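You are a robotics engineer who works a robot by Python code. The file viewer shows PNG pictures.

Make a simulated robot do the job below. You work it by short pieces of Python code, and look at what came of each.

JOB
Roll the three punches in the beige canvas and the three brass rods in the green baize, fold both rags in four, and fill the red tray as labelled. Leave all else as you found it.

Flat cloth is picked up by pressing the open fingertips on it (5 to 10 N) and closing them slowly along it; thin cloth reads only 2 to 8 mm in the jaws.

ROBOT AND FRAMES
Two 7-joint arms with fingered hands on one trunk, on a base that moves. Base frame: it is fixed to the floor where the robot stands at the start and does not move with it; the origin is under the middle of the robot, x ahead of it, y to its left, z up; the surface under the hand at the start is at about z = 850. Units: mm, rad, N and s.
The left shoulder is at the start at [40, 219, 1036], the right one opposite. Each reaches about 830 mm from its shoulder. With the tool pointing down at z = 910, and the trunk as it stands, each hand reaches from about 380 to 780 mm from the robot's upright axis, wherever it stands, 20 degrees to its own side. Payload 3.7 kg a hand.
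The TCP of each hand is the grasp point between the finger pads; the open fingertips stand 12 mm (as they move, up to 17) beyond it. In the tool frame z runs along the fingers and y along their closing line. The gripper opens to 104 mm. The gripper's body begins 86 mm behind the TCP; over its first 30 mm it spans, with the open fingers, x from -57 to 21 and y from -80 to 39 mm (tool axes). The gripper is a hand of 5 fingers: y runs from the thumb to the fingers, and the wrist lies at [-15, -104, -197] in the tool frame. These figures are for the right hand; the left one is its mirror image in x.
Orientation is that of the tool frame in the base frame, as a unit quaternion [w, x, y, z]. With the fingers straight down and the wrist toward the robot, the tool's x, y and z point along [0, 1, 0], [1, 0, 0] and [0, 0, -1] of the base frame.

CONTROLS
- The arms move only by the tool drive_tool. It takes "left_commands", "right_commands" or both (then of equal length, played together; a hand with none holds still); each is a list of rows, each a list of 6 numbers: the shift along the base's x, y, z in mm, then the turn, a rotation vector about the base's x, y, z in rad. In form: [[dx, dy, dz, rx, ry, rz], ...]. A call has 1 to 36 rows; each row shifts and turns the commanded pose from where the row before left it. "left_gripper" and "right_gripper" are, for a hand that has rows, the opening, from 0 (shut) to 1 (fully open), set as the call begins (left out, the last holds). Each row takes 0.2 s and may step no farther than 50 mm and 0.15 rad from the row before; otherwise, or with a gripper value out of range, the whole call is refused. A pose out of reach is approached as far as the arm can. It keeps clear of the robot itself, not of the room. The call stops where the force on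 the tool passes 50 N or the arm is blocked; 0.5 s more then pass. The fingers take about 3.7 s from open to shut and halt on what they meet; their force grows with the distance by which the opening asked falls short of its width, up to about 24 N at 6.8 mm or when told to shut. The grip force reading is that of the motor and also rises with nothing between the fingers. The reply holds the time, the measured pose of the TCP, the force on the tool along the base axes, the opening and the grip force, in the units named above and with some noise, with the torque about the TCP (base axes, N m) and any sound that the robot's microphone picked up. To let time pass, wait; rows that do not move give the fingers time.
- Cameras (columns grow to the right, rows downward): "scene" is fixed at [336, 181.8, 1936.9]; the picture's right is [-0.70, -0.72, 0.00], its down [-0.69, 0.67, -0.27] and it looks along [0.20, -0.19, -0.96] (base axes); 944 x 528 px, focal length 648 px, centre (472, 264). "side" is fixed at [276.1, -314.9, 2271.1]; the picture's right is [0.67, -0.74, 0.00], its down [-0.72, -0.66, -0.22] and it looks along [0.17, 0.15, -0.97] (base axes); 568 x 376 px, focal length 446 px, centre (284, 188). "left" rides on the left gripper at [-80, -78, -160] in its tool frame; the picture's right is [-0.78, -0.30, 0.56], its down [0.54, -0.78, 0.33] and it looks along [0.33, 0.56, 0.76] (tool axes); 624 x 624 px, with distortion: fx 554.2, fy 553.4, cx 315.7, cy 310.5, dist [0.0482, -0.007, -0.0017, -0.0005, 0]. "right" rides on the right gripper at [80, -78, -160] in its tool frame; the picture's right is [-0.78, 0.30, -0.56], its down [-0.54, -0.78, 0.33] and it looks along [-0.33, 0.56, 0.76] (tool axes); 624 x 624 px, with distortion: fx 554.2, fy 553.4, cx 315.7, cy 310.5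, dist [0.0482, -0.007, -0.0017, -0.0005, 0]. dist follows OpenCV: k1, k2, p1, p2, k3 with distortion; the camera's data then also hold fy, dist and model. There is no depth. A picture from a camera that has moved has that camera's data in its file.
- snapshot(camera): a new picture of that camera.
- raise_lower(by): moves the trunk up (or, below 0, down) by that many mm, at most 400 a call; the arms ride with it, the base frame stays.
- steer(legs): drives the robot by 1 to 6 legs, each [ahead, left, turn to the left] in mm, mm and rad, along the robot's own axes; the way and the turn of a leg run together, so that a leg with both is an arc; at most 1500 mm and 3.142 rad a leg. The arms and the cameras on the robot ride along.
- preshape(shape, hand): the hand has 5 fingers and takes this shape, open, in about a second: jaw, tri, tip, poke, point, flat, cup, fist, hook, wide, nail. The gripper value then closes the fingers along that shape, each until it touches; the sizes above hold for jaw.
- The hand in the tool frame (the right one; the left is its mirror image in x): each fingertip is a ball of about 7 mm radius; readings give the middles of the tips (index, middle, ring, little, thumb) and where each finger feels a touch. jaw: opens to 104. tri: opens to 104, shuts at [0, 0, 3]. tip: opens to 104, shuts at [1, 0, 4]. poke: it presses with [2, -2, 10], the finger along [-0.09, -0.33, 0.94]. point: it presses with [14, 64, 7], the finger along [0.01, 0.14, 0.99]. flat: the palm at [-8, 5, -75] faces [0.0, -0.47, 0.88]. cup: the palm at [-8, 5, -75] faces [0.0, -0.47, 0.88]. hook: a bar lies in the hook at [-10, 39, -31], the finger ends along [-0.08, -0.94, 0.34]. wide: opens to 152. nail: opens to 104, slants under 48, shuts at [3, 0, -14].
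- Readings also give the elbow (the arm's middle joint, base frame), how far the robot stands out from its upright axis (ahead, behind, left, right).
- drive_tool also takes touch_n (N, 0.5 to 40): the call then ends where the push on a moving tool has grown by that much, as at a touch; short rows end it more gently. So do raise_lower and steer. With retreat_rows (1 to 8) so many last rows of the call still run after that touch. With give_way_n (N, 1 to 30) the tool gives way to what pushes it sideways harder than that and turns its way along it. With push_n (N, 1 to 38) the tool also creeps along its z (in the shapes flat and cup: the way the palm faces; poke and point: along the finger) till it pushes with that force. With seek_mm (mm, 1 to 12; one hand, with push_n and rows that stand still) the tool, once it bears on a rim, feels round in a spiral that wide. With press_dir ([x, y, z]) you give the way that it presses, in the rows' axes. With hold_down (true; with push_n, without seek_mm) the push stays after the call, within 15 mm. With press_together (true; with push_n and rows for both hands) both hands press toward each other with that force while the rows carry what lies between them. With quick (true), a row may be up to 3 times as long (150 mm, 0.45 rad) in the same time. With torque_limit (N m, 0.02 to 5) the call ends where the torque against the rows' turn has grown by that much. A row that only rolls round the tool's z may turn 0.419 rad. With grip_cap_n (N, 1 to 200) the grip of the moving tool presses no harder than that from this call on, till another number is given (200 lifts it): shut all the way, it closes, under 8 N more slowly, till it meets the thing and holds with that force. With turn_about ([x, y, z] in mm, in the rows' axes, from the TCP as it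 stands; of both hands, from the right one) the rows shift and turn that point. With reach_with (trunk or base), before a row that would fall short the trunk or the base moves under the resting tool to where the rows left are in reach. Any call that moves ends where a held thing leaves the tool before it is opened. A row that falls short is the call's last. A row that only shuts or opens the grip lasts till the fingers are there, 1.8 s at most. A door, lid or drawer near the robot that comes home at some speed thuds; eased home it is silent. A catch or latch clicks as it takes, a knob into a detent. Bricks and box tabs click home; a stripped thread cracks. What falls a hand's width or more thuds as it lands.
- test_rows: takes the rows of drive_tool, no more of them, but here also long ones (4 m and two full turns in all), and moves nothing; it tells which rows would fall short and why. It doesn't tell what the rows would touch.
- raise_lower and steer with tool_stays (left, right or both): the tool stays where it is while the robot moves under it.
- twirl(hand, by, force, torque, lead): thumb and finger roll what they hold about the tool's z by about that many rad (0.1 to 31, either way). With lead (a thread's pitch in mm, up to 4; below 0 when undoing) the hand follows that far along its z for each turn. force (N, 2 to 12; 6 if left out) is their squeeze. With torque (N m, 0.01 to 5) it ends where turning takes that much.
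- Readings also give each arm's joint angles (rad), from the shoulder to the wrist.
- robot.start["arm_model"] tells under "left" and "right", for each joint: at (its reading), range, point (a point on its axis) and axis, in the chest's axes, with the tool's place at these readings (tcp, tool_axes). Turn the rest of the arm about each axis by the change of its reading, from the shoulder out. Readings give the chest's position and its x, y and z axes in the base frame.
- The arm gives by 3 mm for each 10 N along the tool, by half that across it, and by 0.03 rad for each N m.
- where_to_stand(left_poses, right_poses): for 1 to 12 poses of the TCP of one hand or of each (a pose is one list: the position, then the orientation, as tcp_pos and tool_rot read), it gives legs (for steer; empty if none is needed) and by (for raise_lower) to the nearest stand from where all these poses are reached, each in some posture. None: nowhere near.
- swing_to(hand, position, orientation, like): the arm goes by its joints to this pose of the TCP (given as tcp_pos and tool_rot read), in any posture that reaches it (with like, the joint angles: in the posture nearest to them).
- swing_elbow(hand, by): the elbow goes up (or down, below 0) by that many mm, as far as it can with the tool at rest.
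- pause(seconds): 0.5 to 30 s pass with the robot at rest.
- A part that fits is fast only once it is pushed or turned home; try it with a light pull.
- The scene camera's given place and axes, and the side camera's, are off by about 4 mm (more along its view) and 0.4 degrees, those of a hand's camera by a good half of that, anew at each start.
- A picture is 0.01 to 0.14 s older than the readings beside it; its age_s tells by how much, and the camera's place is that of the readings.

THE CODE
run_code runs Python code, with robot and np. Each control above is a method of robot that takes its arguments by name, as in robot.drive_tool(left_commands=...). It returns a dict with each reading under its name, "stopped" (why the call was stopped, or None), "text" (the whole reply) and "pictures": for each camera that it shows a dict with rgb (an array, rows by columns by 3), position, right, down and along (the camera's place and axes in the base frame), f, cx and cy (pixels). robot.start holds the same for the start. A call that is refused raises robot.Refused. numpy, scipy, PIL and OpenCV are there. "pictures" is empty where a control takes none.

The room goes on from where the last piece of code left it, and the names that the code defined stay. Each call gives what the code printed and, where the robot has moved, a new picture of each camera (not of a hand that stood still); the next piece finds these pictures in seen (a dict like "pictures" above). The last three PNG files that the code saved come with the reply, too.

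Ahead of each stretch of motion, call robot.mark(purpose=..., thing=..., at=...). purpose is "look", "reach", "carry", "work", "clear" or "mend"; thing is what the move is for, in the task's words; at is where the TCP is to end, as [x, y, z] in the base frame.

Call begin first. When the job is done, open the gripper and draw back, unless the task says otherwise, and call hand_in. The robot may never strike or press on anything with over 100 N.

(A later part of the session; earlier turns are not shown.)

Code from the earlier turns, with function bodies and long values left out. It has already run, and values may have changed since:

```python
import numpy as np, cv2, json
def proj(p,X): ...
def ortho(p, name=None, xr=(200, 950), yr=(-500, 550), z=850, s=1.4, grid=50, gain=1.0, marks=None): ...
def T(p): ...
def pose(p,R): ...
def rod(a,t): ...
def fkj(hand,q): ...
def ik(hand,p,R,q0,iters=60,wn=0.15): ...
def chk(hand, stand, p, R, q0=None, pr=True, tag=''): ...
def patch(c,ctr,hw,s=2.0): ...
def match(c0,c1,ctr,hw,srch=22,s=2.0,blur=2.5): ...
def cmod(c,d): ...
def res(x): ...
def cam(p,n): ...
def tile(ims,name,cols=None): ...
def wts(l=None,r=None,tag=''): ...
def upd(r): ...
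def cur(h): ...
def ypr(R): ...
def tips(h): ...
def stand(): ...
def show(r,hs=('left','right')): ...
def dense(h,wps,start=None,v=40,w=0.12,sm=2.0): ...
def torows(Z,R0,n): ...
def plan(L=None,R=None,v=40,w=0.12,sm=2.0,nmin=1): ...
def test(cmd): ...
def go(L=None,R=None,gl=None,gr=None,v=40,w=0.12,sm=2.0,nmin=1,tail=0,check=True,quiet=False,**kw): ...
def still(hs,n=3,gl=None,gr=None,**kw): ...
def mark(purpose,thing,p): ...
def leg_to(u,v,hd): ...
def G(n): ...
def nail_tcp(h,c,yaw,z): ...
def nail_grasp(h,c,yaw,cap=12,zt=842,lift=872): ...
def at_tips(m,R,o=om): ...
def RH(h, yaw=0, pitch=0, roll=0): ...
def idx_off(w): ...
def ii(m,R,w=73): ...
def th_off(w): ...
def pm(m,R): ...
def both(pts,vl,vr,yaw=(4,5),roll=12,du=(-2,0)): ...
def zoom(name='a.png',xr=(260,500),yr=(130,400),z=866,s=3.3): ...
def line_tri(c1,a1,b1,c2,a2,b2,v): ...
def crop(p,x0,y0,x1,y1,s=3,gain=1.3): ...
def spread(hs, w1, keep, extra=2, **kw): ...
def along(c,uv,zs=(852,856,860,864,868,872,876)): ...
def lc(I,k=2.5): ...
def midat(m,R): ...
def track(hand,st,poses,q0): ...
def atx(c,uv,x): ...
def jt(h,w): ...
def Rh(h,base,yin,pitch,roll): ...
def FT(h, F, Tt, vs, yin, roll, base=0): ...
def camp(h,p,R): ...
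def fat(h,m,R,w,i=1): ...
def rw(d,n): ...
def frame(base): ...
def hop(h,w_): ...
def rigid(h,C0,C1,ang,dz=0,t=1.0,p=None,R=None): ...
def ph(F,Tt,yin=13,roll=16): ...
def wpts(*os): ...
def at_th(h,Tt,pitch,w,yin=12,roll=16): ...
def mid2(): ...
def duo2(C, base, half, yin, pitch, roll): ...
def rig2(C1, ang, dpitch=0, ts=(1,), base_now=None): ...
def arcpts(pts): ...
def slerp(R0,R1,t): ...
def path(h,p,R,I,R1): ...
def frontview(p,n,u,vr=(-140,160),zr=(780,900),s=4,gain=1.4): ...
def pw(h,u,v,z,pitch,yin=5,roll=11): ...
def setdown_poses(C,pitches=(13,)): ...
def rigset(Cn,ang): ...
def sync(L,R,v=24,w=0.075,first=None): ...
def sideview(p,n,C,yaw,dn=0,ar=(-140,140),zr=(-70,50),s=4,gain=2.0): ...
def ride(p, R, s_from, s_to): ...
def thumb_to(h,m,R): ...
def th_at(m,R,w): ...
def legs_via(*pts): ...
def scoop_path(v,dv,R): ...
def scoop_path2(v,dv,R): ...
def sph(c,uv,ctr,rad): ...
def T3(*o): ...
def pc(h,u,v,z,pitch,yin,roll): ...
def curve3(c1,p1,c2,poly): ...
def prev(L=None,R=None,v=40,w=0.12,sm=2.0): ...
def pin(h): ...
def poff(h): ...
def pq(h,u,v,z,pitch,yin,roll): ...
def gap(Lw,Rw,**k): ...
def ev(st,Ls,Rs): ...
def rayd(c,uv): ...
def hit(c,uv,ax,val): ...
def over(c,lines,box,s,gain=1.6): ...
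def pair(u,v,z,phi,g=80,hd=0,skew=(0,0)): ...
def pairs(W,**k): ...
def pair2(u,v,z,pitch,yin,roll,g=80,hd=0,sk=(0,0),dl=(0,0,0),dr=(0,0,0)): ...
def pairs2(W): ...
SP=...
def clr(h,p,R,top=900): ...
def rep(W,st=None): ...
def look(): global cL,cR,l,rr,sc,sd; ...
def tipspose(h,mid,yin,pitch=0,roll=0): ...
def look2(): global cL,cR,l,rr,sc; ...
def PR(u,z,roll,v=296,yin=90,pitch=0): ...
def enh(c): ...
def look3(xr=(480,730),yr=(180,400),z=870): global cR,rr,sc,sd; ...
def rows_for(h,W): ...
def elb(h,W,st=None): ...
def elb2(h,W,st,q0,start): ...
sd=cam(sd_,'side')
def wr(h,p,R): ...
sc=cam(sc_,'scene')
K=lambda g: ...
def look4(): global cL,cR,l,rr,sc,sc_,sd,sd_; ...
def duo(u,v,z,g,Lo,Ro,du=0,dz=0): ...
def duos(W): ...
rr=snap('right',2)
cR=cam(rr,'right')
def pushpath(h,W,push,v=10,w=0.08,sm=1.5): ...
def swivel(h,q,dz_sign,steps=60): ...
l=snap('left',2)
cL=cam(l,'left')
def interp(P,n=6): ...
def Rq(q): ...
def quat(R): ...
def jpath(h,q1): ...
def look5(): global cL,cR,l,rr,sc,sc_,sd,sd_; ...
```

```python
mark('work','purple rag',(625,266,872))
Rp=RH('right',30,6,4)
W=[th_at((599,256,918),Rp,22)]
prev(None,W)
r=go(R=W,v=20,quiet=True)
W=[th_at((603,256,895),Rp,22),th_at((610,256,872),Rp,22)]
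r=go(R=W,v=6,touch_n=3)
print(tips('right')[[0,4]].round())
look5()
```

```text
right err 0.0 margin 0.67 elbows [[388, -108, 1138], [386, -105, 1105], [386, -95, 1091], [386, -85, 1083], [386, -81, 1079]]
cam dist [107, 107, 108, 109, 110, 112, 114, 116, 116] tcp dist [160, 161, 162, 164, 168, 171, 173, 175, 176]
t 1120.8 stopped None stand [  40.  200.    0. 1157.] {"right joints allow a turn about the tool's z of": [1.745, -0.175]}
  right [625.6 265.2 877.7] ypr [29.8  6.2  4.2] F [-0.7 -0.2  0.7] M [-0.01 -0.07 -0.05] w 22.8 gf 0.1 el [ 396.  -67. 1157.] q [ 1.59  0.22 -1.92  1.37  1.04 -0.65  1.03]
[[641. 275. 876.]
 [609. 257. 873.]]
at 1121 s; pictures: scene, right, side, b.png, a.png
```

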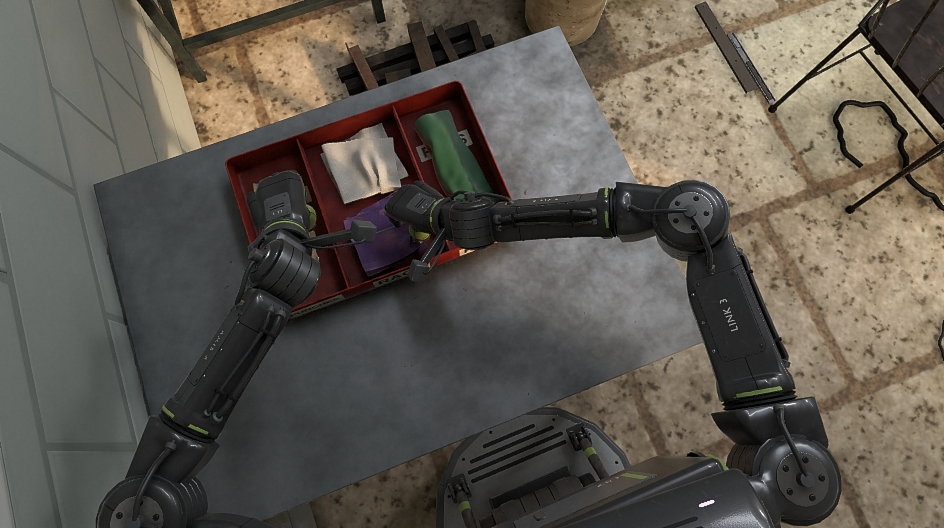

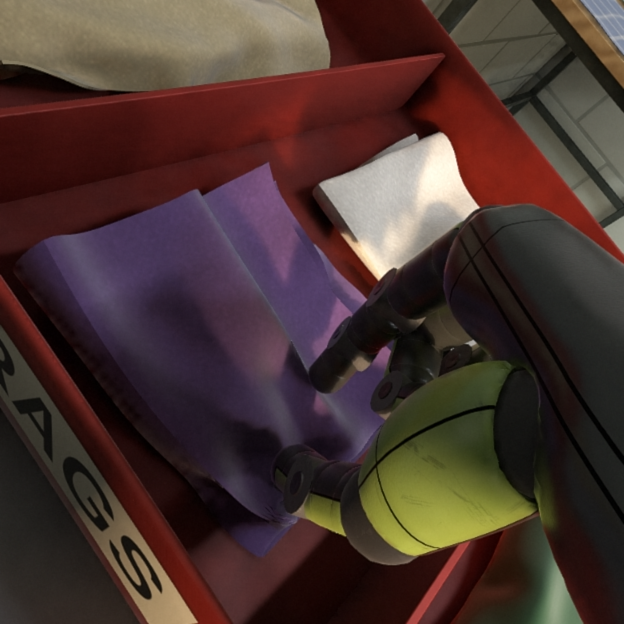

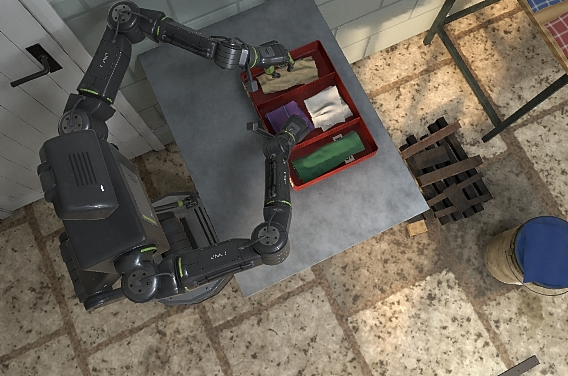

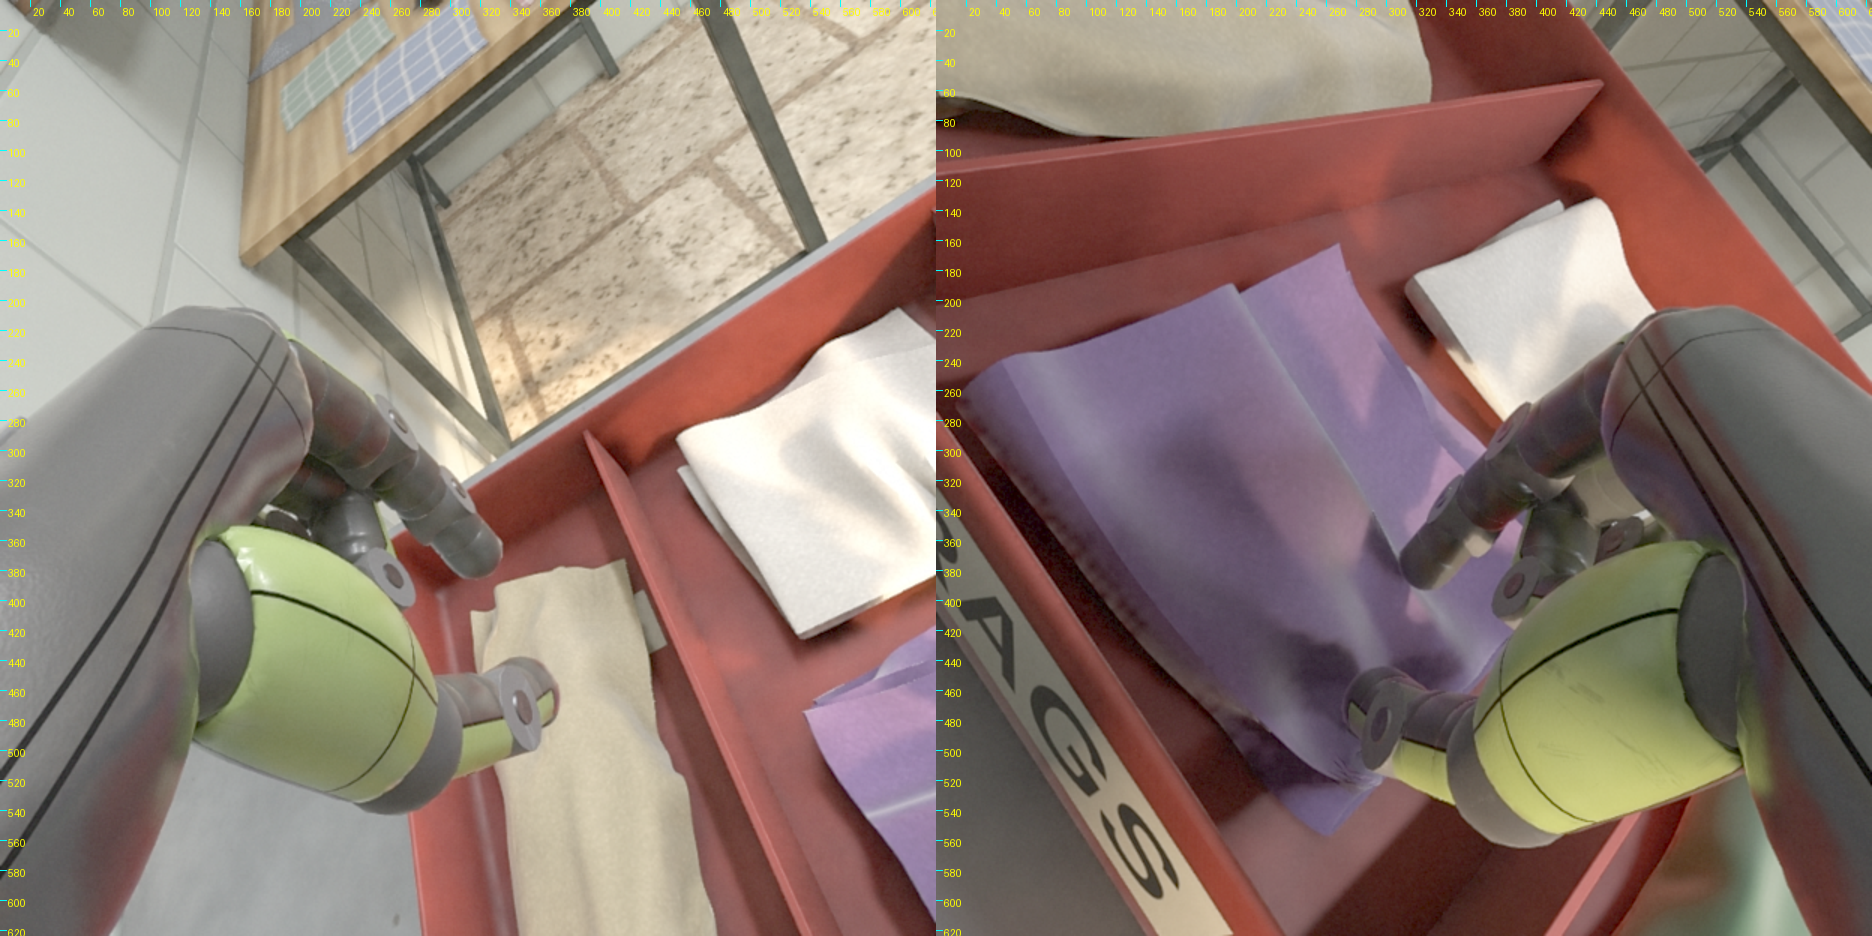

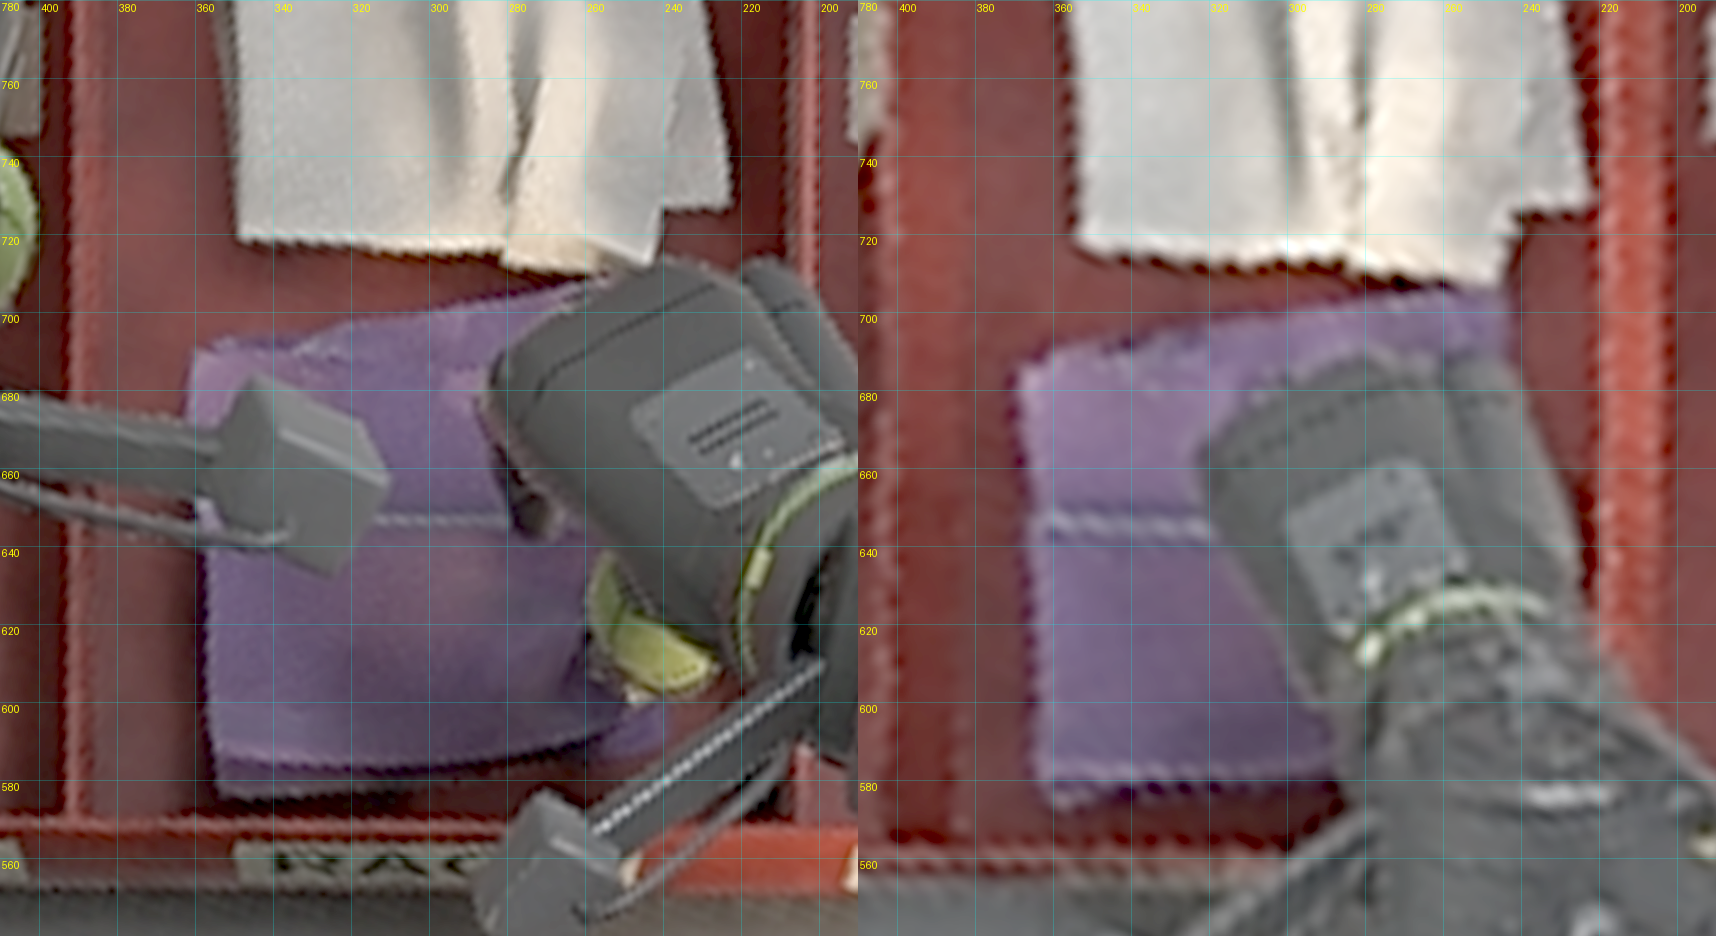

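```python
Rp=RH('right',30,4,4)
W=[th_at((598,256,872),Rp,22)]
r=go(R=W,v=6,touch_n=3)
r=upd(robot.drive_tool(right_commands=rw((-1,0,-10),5),touch_n=3)); show(r,('right',))
print(tips('right')[[0,4]].round())
look5()
```

```text
t 1122.0 stopped None stand [  40.  200.    0. 1157.] {"right joints allow a turn about the tool's z of": [1.745, -0.175]}
  right [614.3 265.5 876. ] ypr [30.3  4.1  3.7] F [-0.5 -0.2  0.6] M [-0.01 -0.07 -0.03] w 22.8 gf 0.1 el [ 396.  -66. 1160.] q [ 1.6   0.21 -1.92  1.39  1.07 -0.68  1.02]
t 1123.6 stopped stopped in row 5 (right hand): the force on the tool changed by as much as was asked; the commanded pose now lies on the row's line, as far along as the tool got stand [  40.  200.    0. 1157.] {"right joints allow a turn about the tool's z of": [1.745, -0.175], 'stopped in row 5 (right hand)': "the force on the tool changed by as much as was asked; the commanded pose now lies on the row's line, as far along as the tool got"}
  right [614.5 265.6 870.1] ypr [30.3  4.   3.8] F [-0.5 -0.7  2.5] M [ 0.01 -0.05 -0.02] w 22.8 gf 0.0 el [ 396.  -66. 1156.] q [ 1.59  0.21 -1.92  1.38  1.06 -0.68  1.02]
[[630. 275. 867.]
 [598. 257. 866.]]
at 1124 s; pictures: scene, right, side, b.png, a.png
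```

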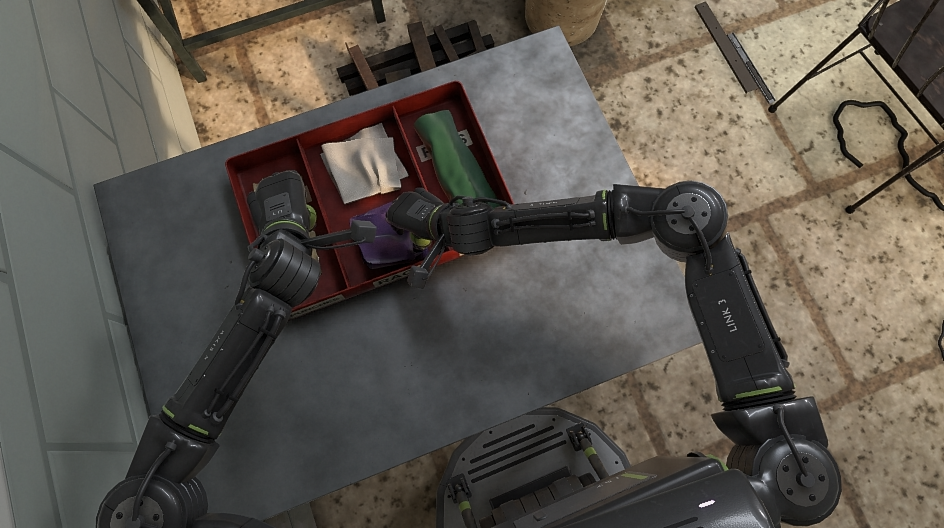

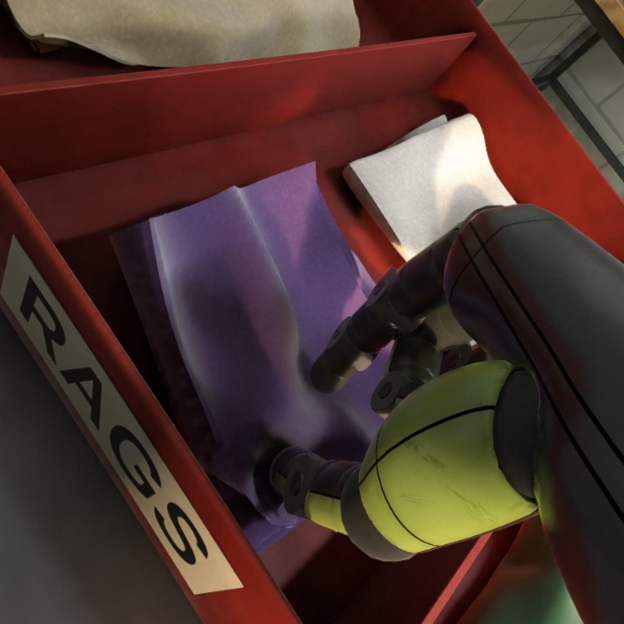

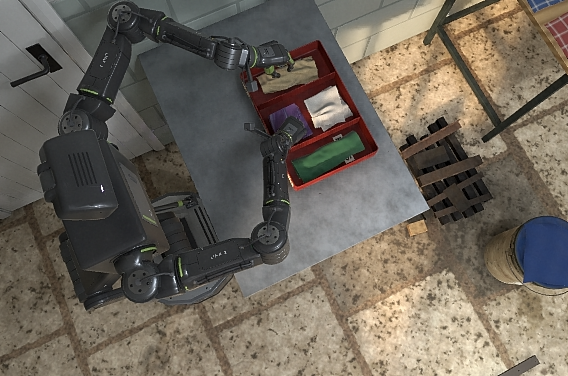

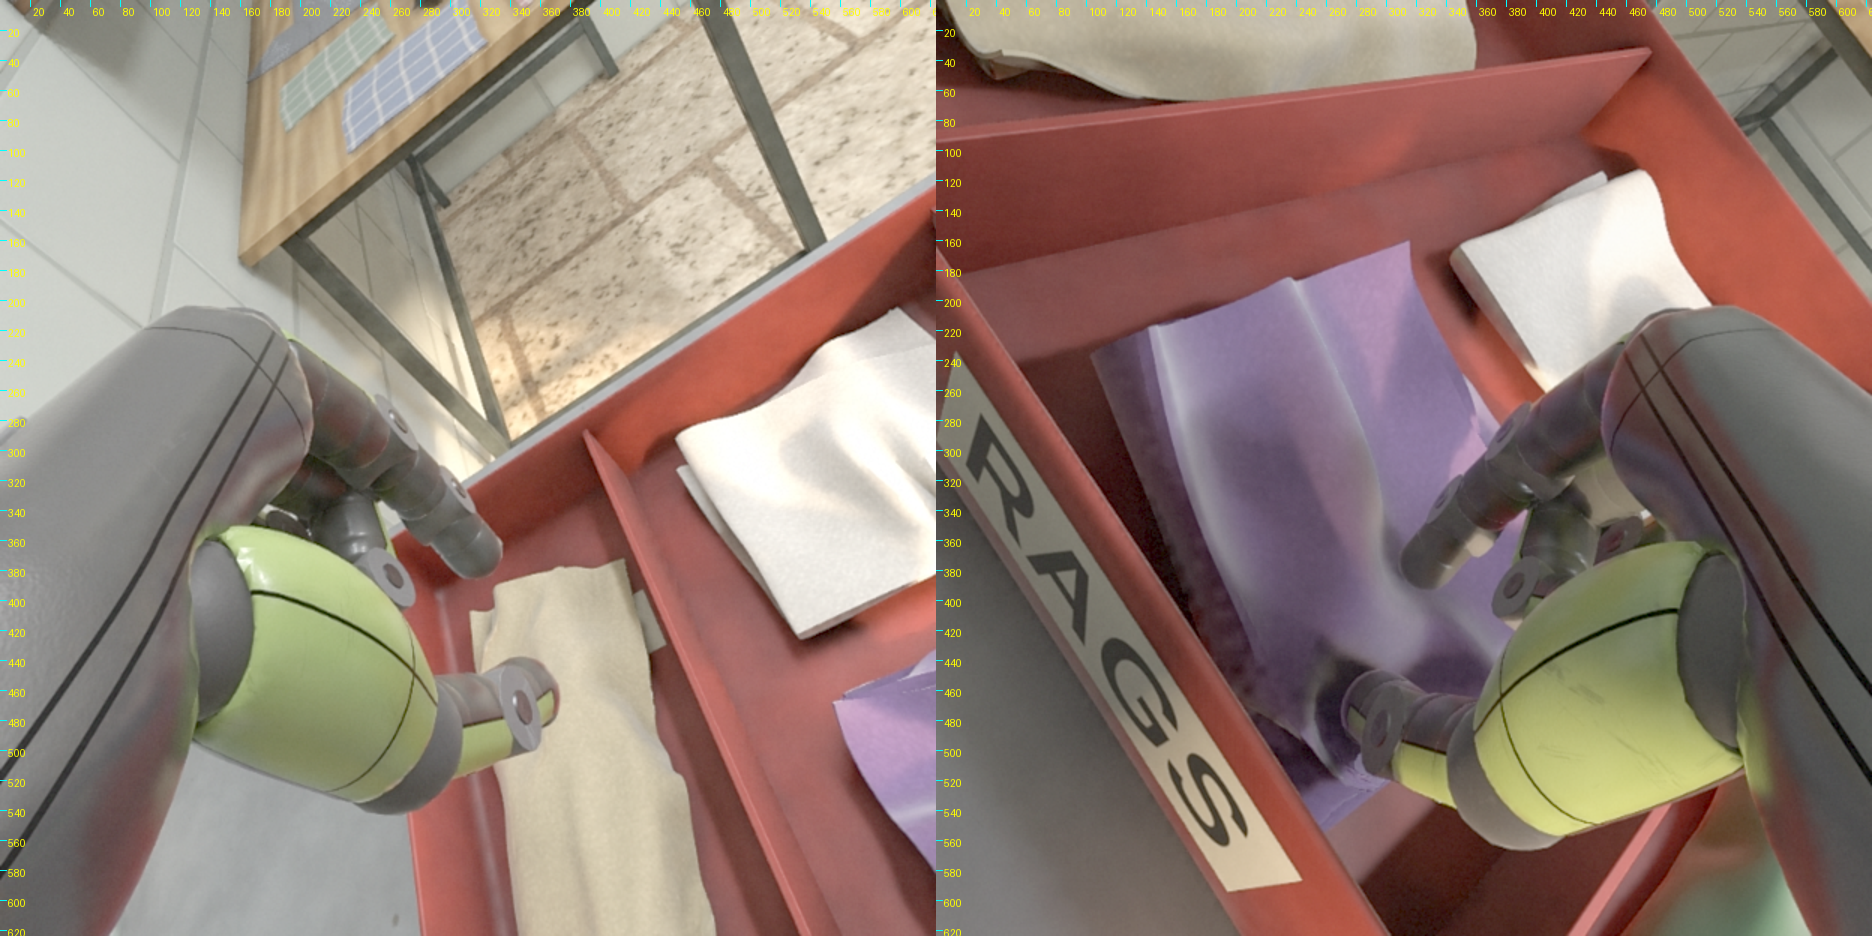

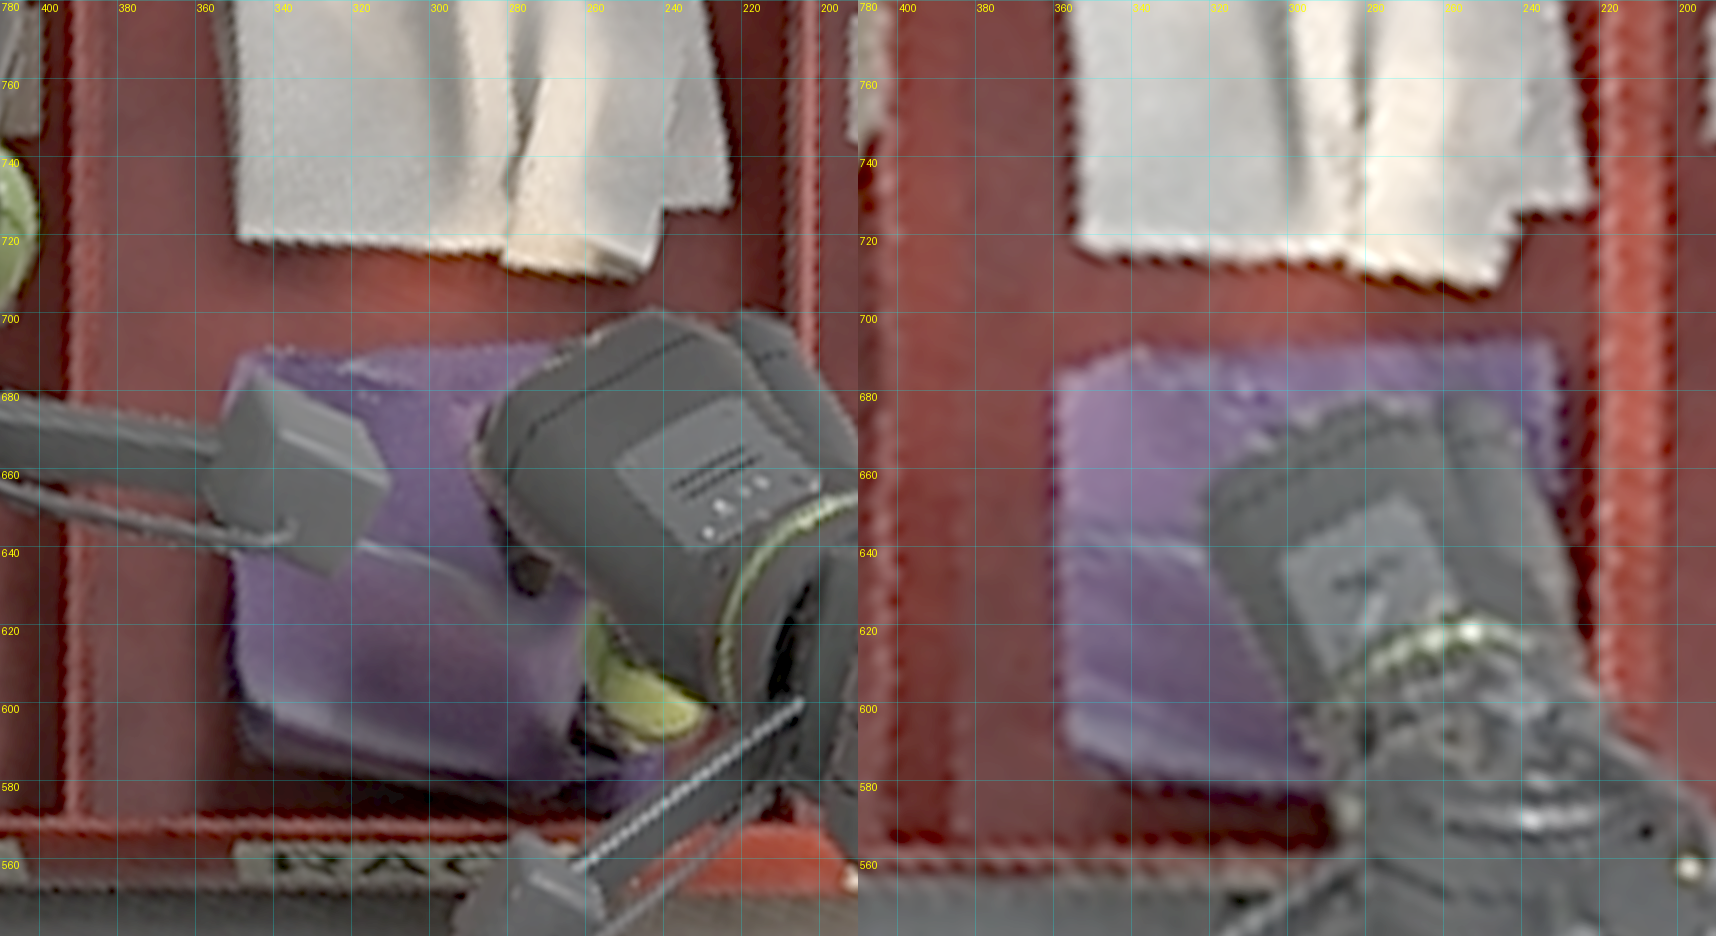

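```python
import inspect
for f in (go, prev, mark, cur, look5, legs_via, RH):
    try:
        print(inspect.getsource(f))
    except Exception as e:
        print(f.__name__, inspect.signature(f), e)
show()
```

```text
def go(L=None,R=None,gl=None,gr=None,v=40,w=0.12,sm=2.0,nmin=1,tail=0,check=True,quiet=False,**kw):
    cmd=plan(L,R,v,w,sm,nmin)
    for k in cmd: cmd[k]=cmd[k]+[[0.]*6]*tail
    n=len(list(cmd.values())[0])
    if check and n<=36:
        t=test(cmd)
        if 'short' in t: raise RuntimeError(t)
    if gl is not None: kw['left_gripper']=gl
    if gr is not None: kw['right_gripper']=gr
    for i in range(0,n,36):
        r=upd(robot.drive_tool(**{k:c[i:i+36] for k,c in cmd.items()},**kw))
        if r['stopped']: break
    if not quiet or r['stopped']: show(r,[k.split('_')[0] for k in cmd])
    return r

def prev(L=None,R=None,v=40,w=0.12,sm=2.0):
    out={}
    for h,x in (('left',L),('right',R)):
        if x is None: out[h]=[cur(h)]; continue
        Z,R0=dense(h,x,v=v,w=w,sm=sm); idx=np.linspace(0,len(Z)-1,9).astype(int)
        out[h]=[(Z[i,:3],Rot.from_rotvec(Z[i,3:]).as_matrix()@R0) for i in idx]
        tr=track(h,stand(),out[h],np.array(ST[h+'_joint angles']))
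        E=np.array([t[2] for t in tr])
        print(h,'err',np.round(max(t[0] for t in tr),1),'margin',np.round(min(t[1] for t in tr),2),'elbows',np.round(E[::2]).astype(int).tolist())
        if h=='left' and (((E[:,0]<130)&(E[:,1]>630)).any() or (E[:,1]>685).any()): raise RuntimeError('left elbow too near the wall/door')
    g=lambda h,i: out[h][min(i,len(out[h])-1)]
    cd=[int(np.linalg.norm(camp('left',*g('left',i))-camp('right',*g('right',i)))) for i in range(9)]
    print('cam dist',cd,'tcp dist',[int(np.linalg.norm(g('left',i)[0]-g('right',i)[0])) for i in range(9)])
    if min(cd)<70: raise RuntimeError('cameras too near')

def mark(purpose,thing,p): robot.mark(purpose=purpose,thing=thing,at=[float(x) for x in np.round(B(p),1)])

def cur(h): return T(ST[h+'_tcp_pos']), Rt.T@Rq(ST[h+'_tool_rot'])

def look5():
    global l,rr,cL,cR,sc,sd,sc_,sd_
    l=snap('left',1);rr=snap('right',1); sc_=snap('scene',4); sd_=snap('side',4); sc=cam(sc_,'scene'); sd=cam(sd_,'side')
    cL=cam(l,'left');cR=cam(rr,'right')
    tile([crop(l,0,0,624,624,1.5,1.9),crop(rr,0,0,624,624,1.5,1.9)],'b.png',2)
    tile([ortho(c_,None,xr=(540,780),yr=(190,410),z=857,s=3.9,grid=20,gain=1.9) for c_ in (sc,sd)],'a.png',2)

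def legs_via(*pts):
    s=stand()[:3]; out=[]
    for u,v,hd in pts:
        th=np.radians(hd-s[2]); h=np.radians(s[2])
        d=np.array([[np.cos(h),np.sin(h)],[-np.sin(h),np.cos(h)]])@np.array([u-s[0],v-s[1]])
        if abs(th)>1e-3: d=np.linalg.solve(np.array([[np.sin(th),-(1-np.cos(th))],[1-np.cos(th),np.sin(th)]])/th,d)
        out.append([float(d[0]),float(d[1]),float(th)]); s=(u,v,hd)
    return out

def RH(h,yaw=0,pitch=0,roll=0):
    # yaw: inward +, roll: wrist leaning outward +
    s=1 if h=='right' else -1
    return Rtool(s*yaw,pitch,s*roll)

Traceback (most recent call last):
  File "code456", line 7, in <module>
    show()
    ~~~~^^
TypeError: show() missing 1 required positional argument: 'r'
at 1124 s; pictures: none, as the robot has not moved
```

```python
p,R=cur('right'); print(p)
R2=RH('right',10,10,3)
path=[(p+[0,0,30],R),(p+[0,0,75],R),(np.array([590,150,1010.]),R2),(np.array([560,60,1040.]),R2)]
prev(None,path)
```

```text
[614.50876363 265.57326563 870.1       ]
right err 0.0 margin 0.46 elbows [[392, -74, 1106], [391, -81, 1105], [377, -138, 1128], [340, -206, 1156], [303, -249, 1167]]
cam dist [157, 143, 108, 98, 115, 140, 179, 220, 235] tcp dist [212, 201, 175, 179, 211, 249, 292, 333, 348]
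at 1124 s; pictures: none, as the robot has not moved
```

```python
path=[(p+[0,0,25],R,15),(p+[-3,-10,60],R,25),(np.array([590,150,1010.]),R2),(np.array([560,60,1040.]),R2)]
prev(None,path)
mark('clear','purple rag',[560,60,1040])
r=go(None,path,v=40)
look5()
```

```text
right err 0.0 margin 0.46 elbows [[392, -74, 1106], [388, -79, 1089], [379, -126, 1111], [347, -196, 1150], [303, -249, 1166]]
cam dist [157, 151, 132, 114, 114, 131, 168, 215, 235] tcp dist [212, 207, 192, 184, 202, 235, 281, 327, 348]
t 1126.7 stopped None stand [  40.  200.    0. 1157.] {"right joints allow a turn about the tool's z of": [2.618, -3.665]}
  right [ 559.3   58.8 1040.3] ypr [9.9 9.9 3.2] F [-0.4 -0.3  0.3] M [ 0.02 -0.06 -0.01] w 20.3 gf 0.1 el [ 287. -249. 1239.] q [ 1.98  0.87 -1.86  2.05  1.07 -1.03  1.23]
at 1127 s; pictures: scene, right, side, b.png, a.png
```

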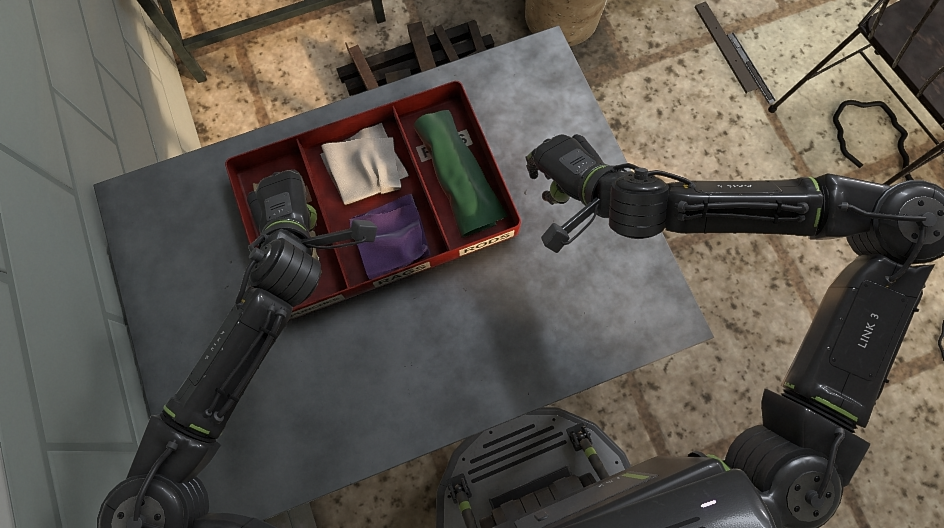

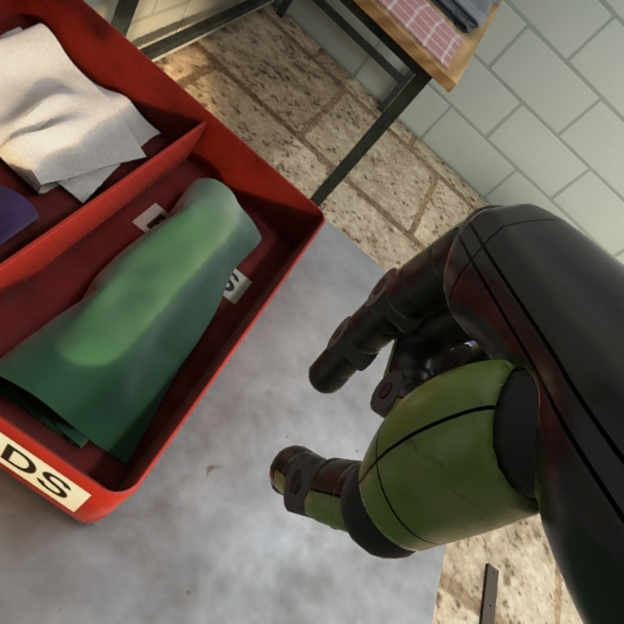

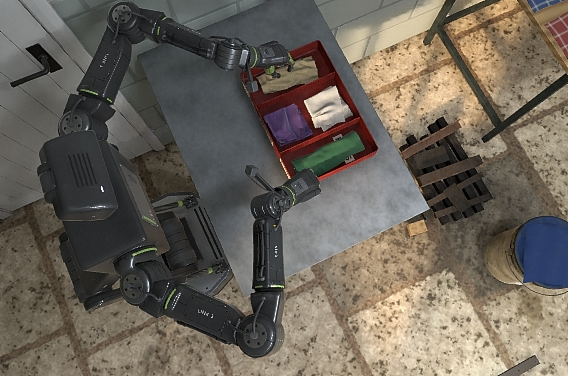

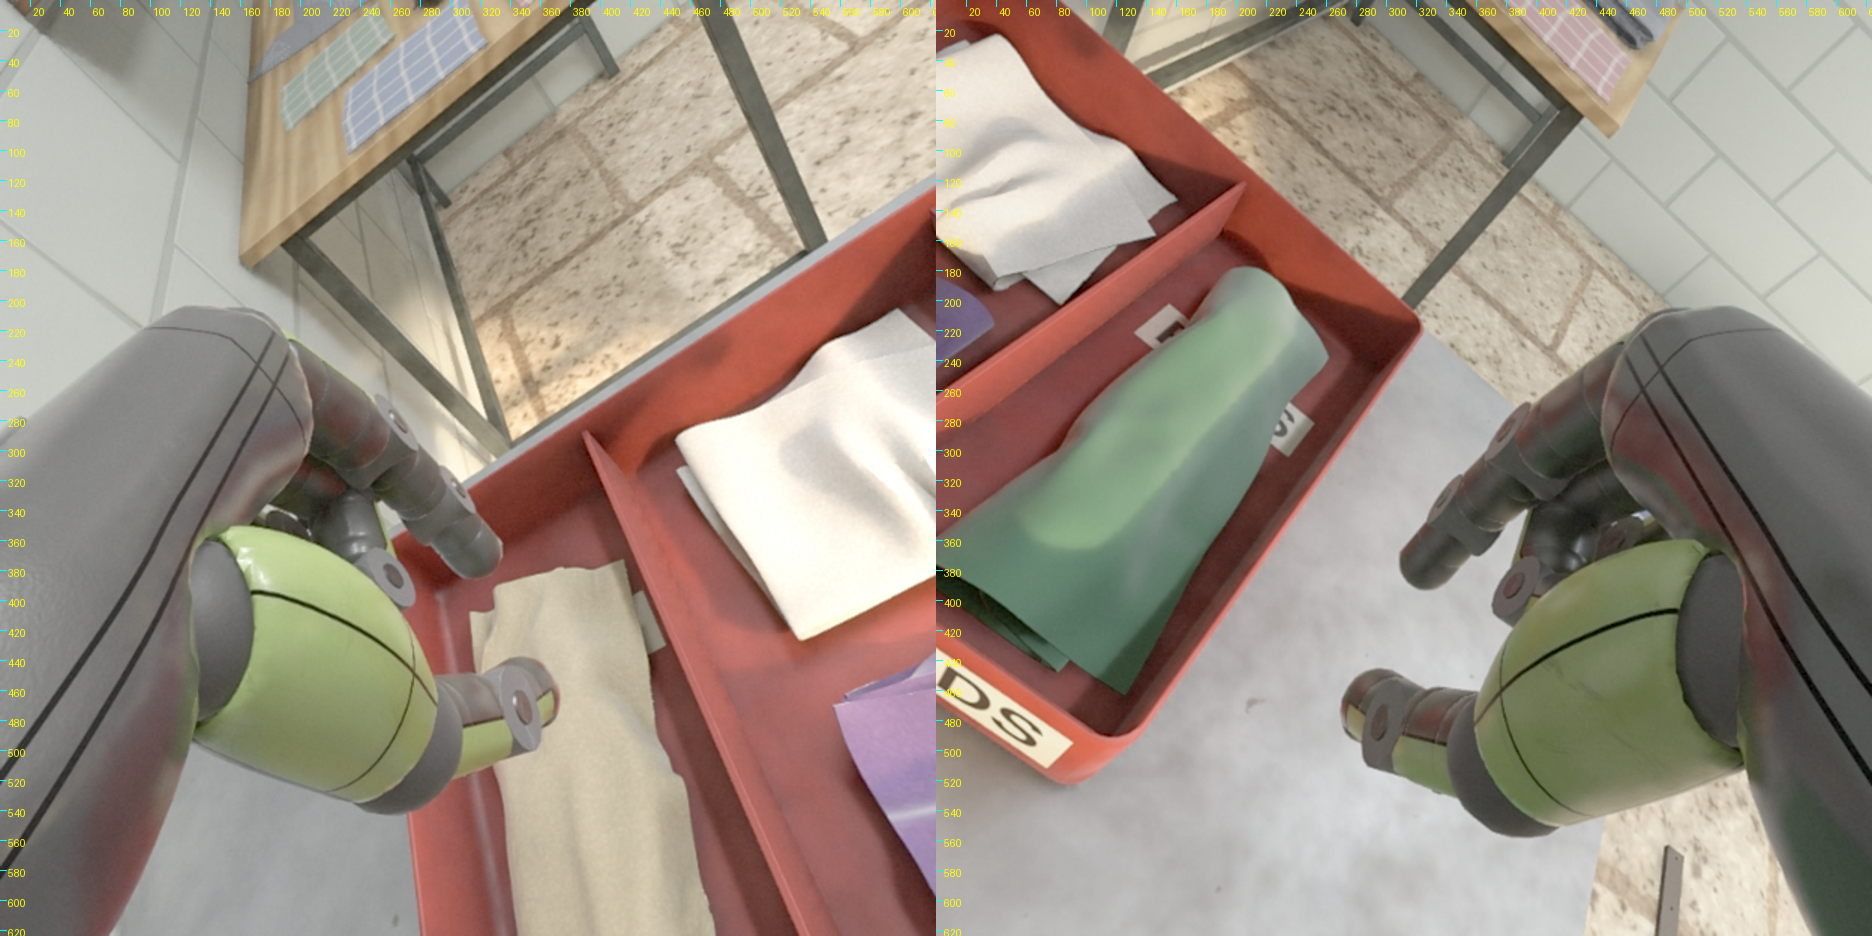

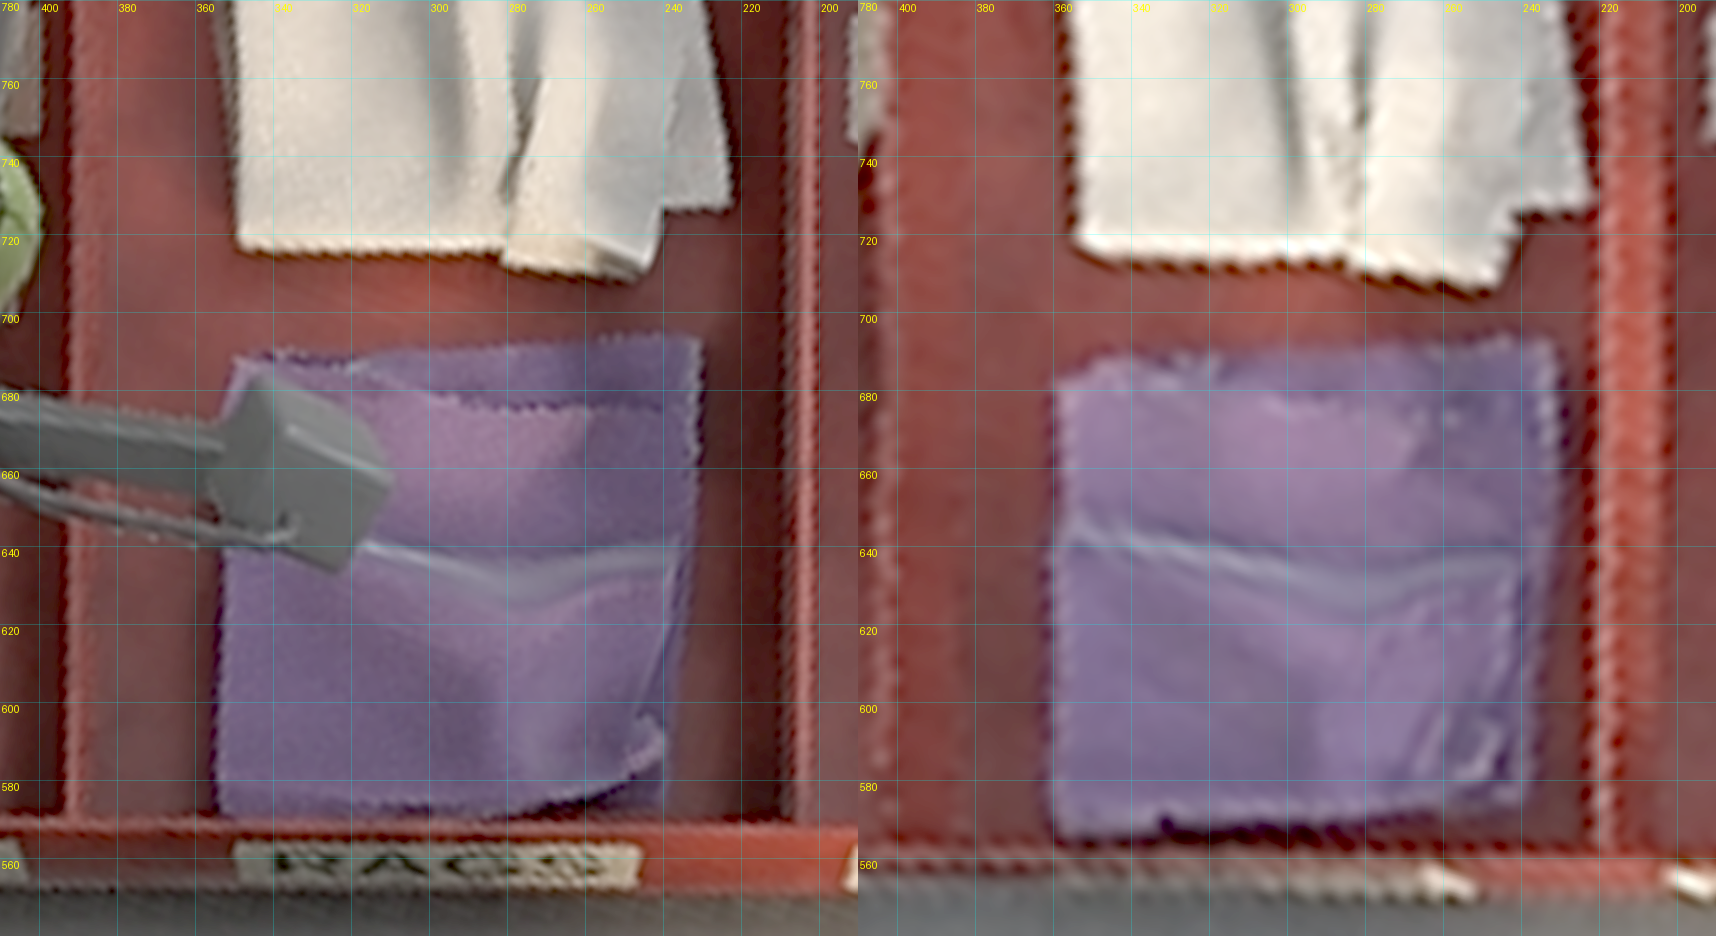

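```python
tile([ortho(c_,None,xr=(680,870),yr=(190,400),z=858,s=4.3,grid=20,gain=1.0) for c_ in (sc,sd)],'a.png',2)
tile([crop(rr,0,0,240,240,3.8,1.2),crop(l,400,170,624,440,3.4,1.1)],'b.png',2)
tile([ortho(c_,None,xr=(530,880),yr=(50,550),z=862,s=1.9,grid=50,gain=1.5) for c_ in (sc,sd)],'c.png',2)
```

```text
at 1127 s; pictures: a.png, b.png, c.png
```

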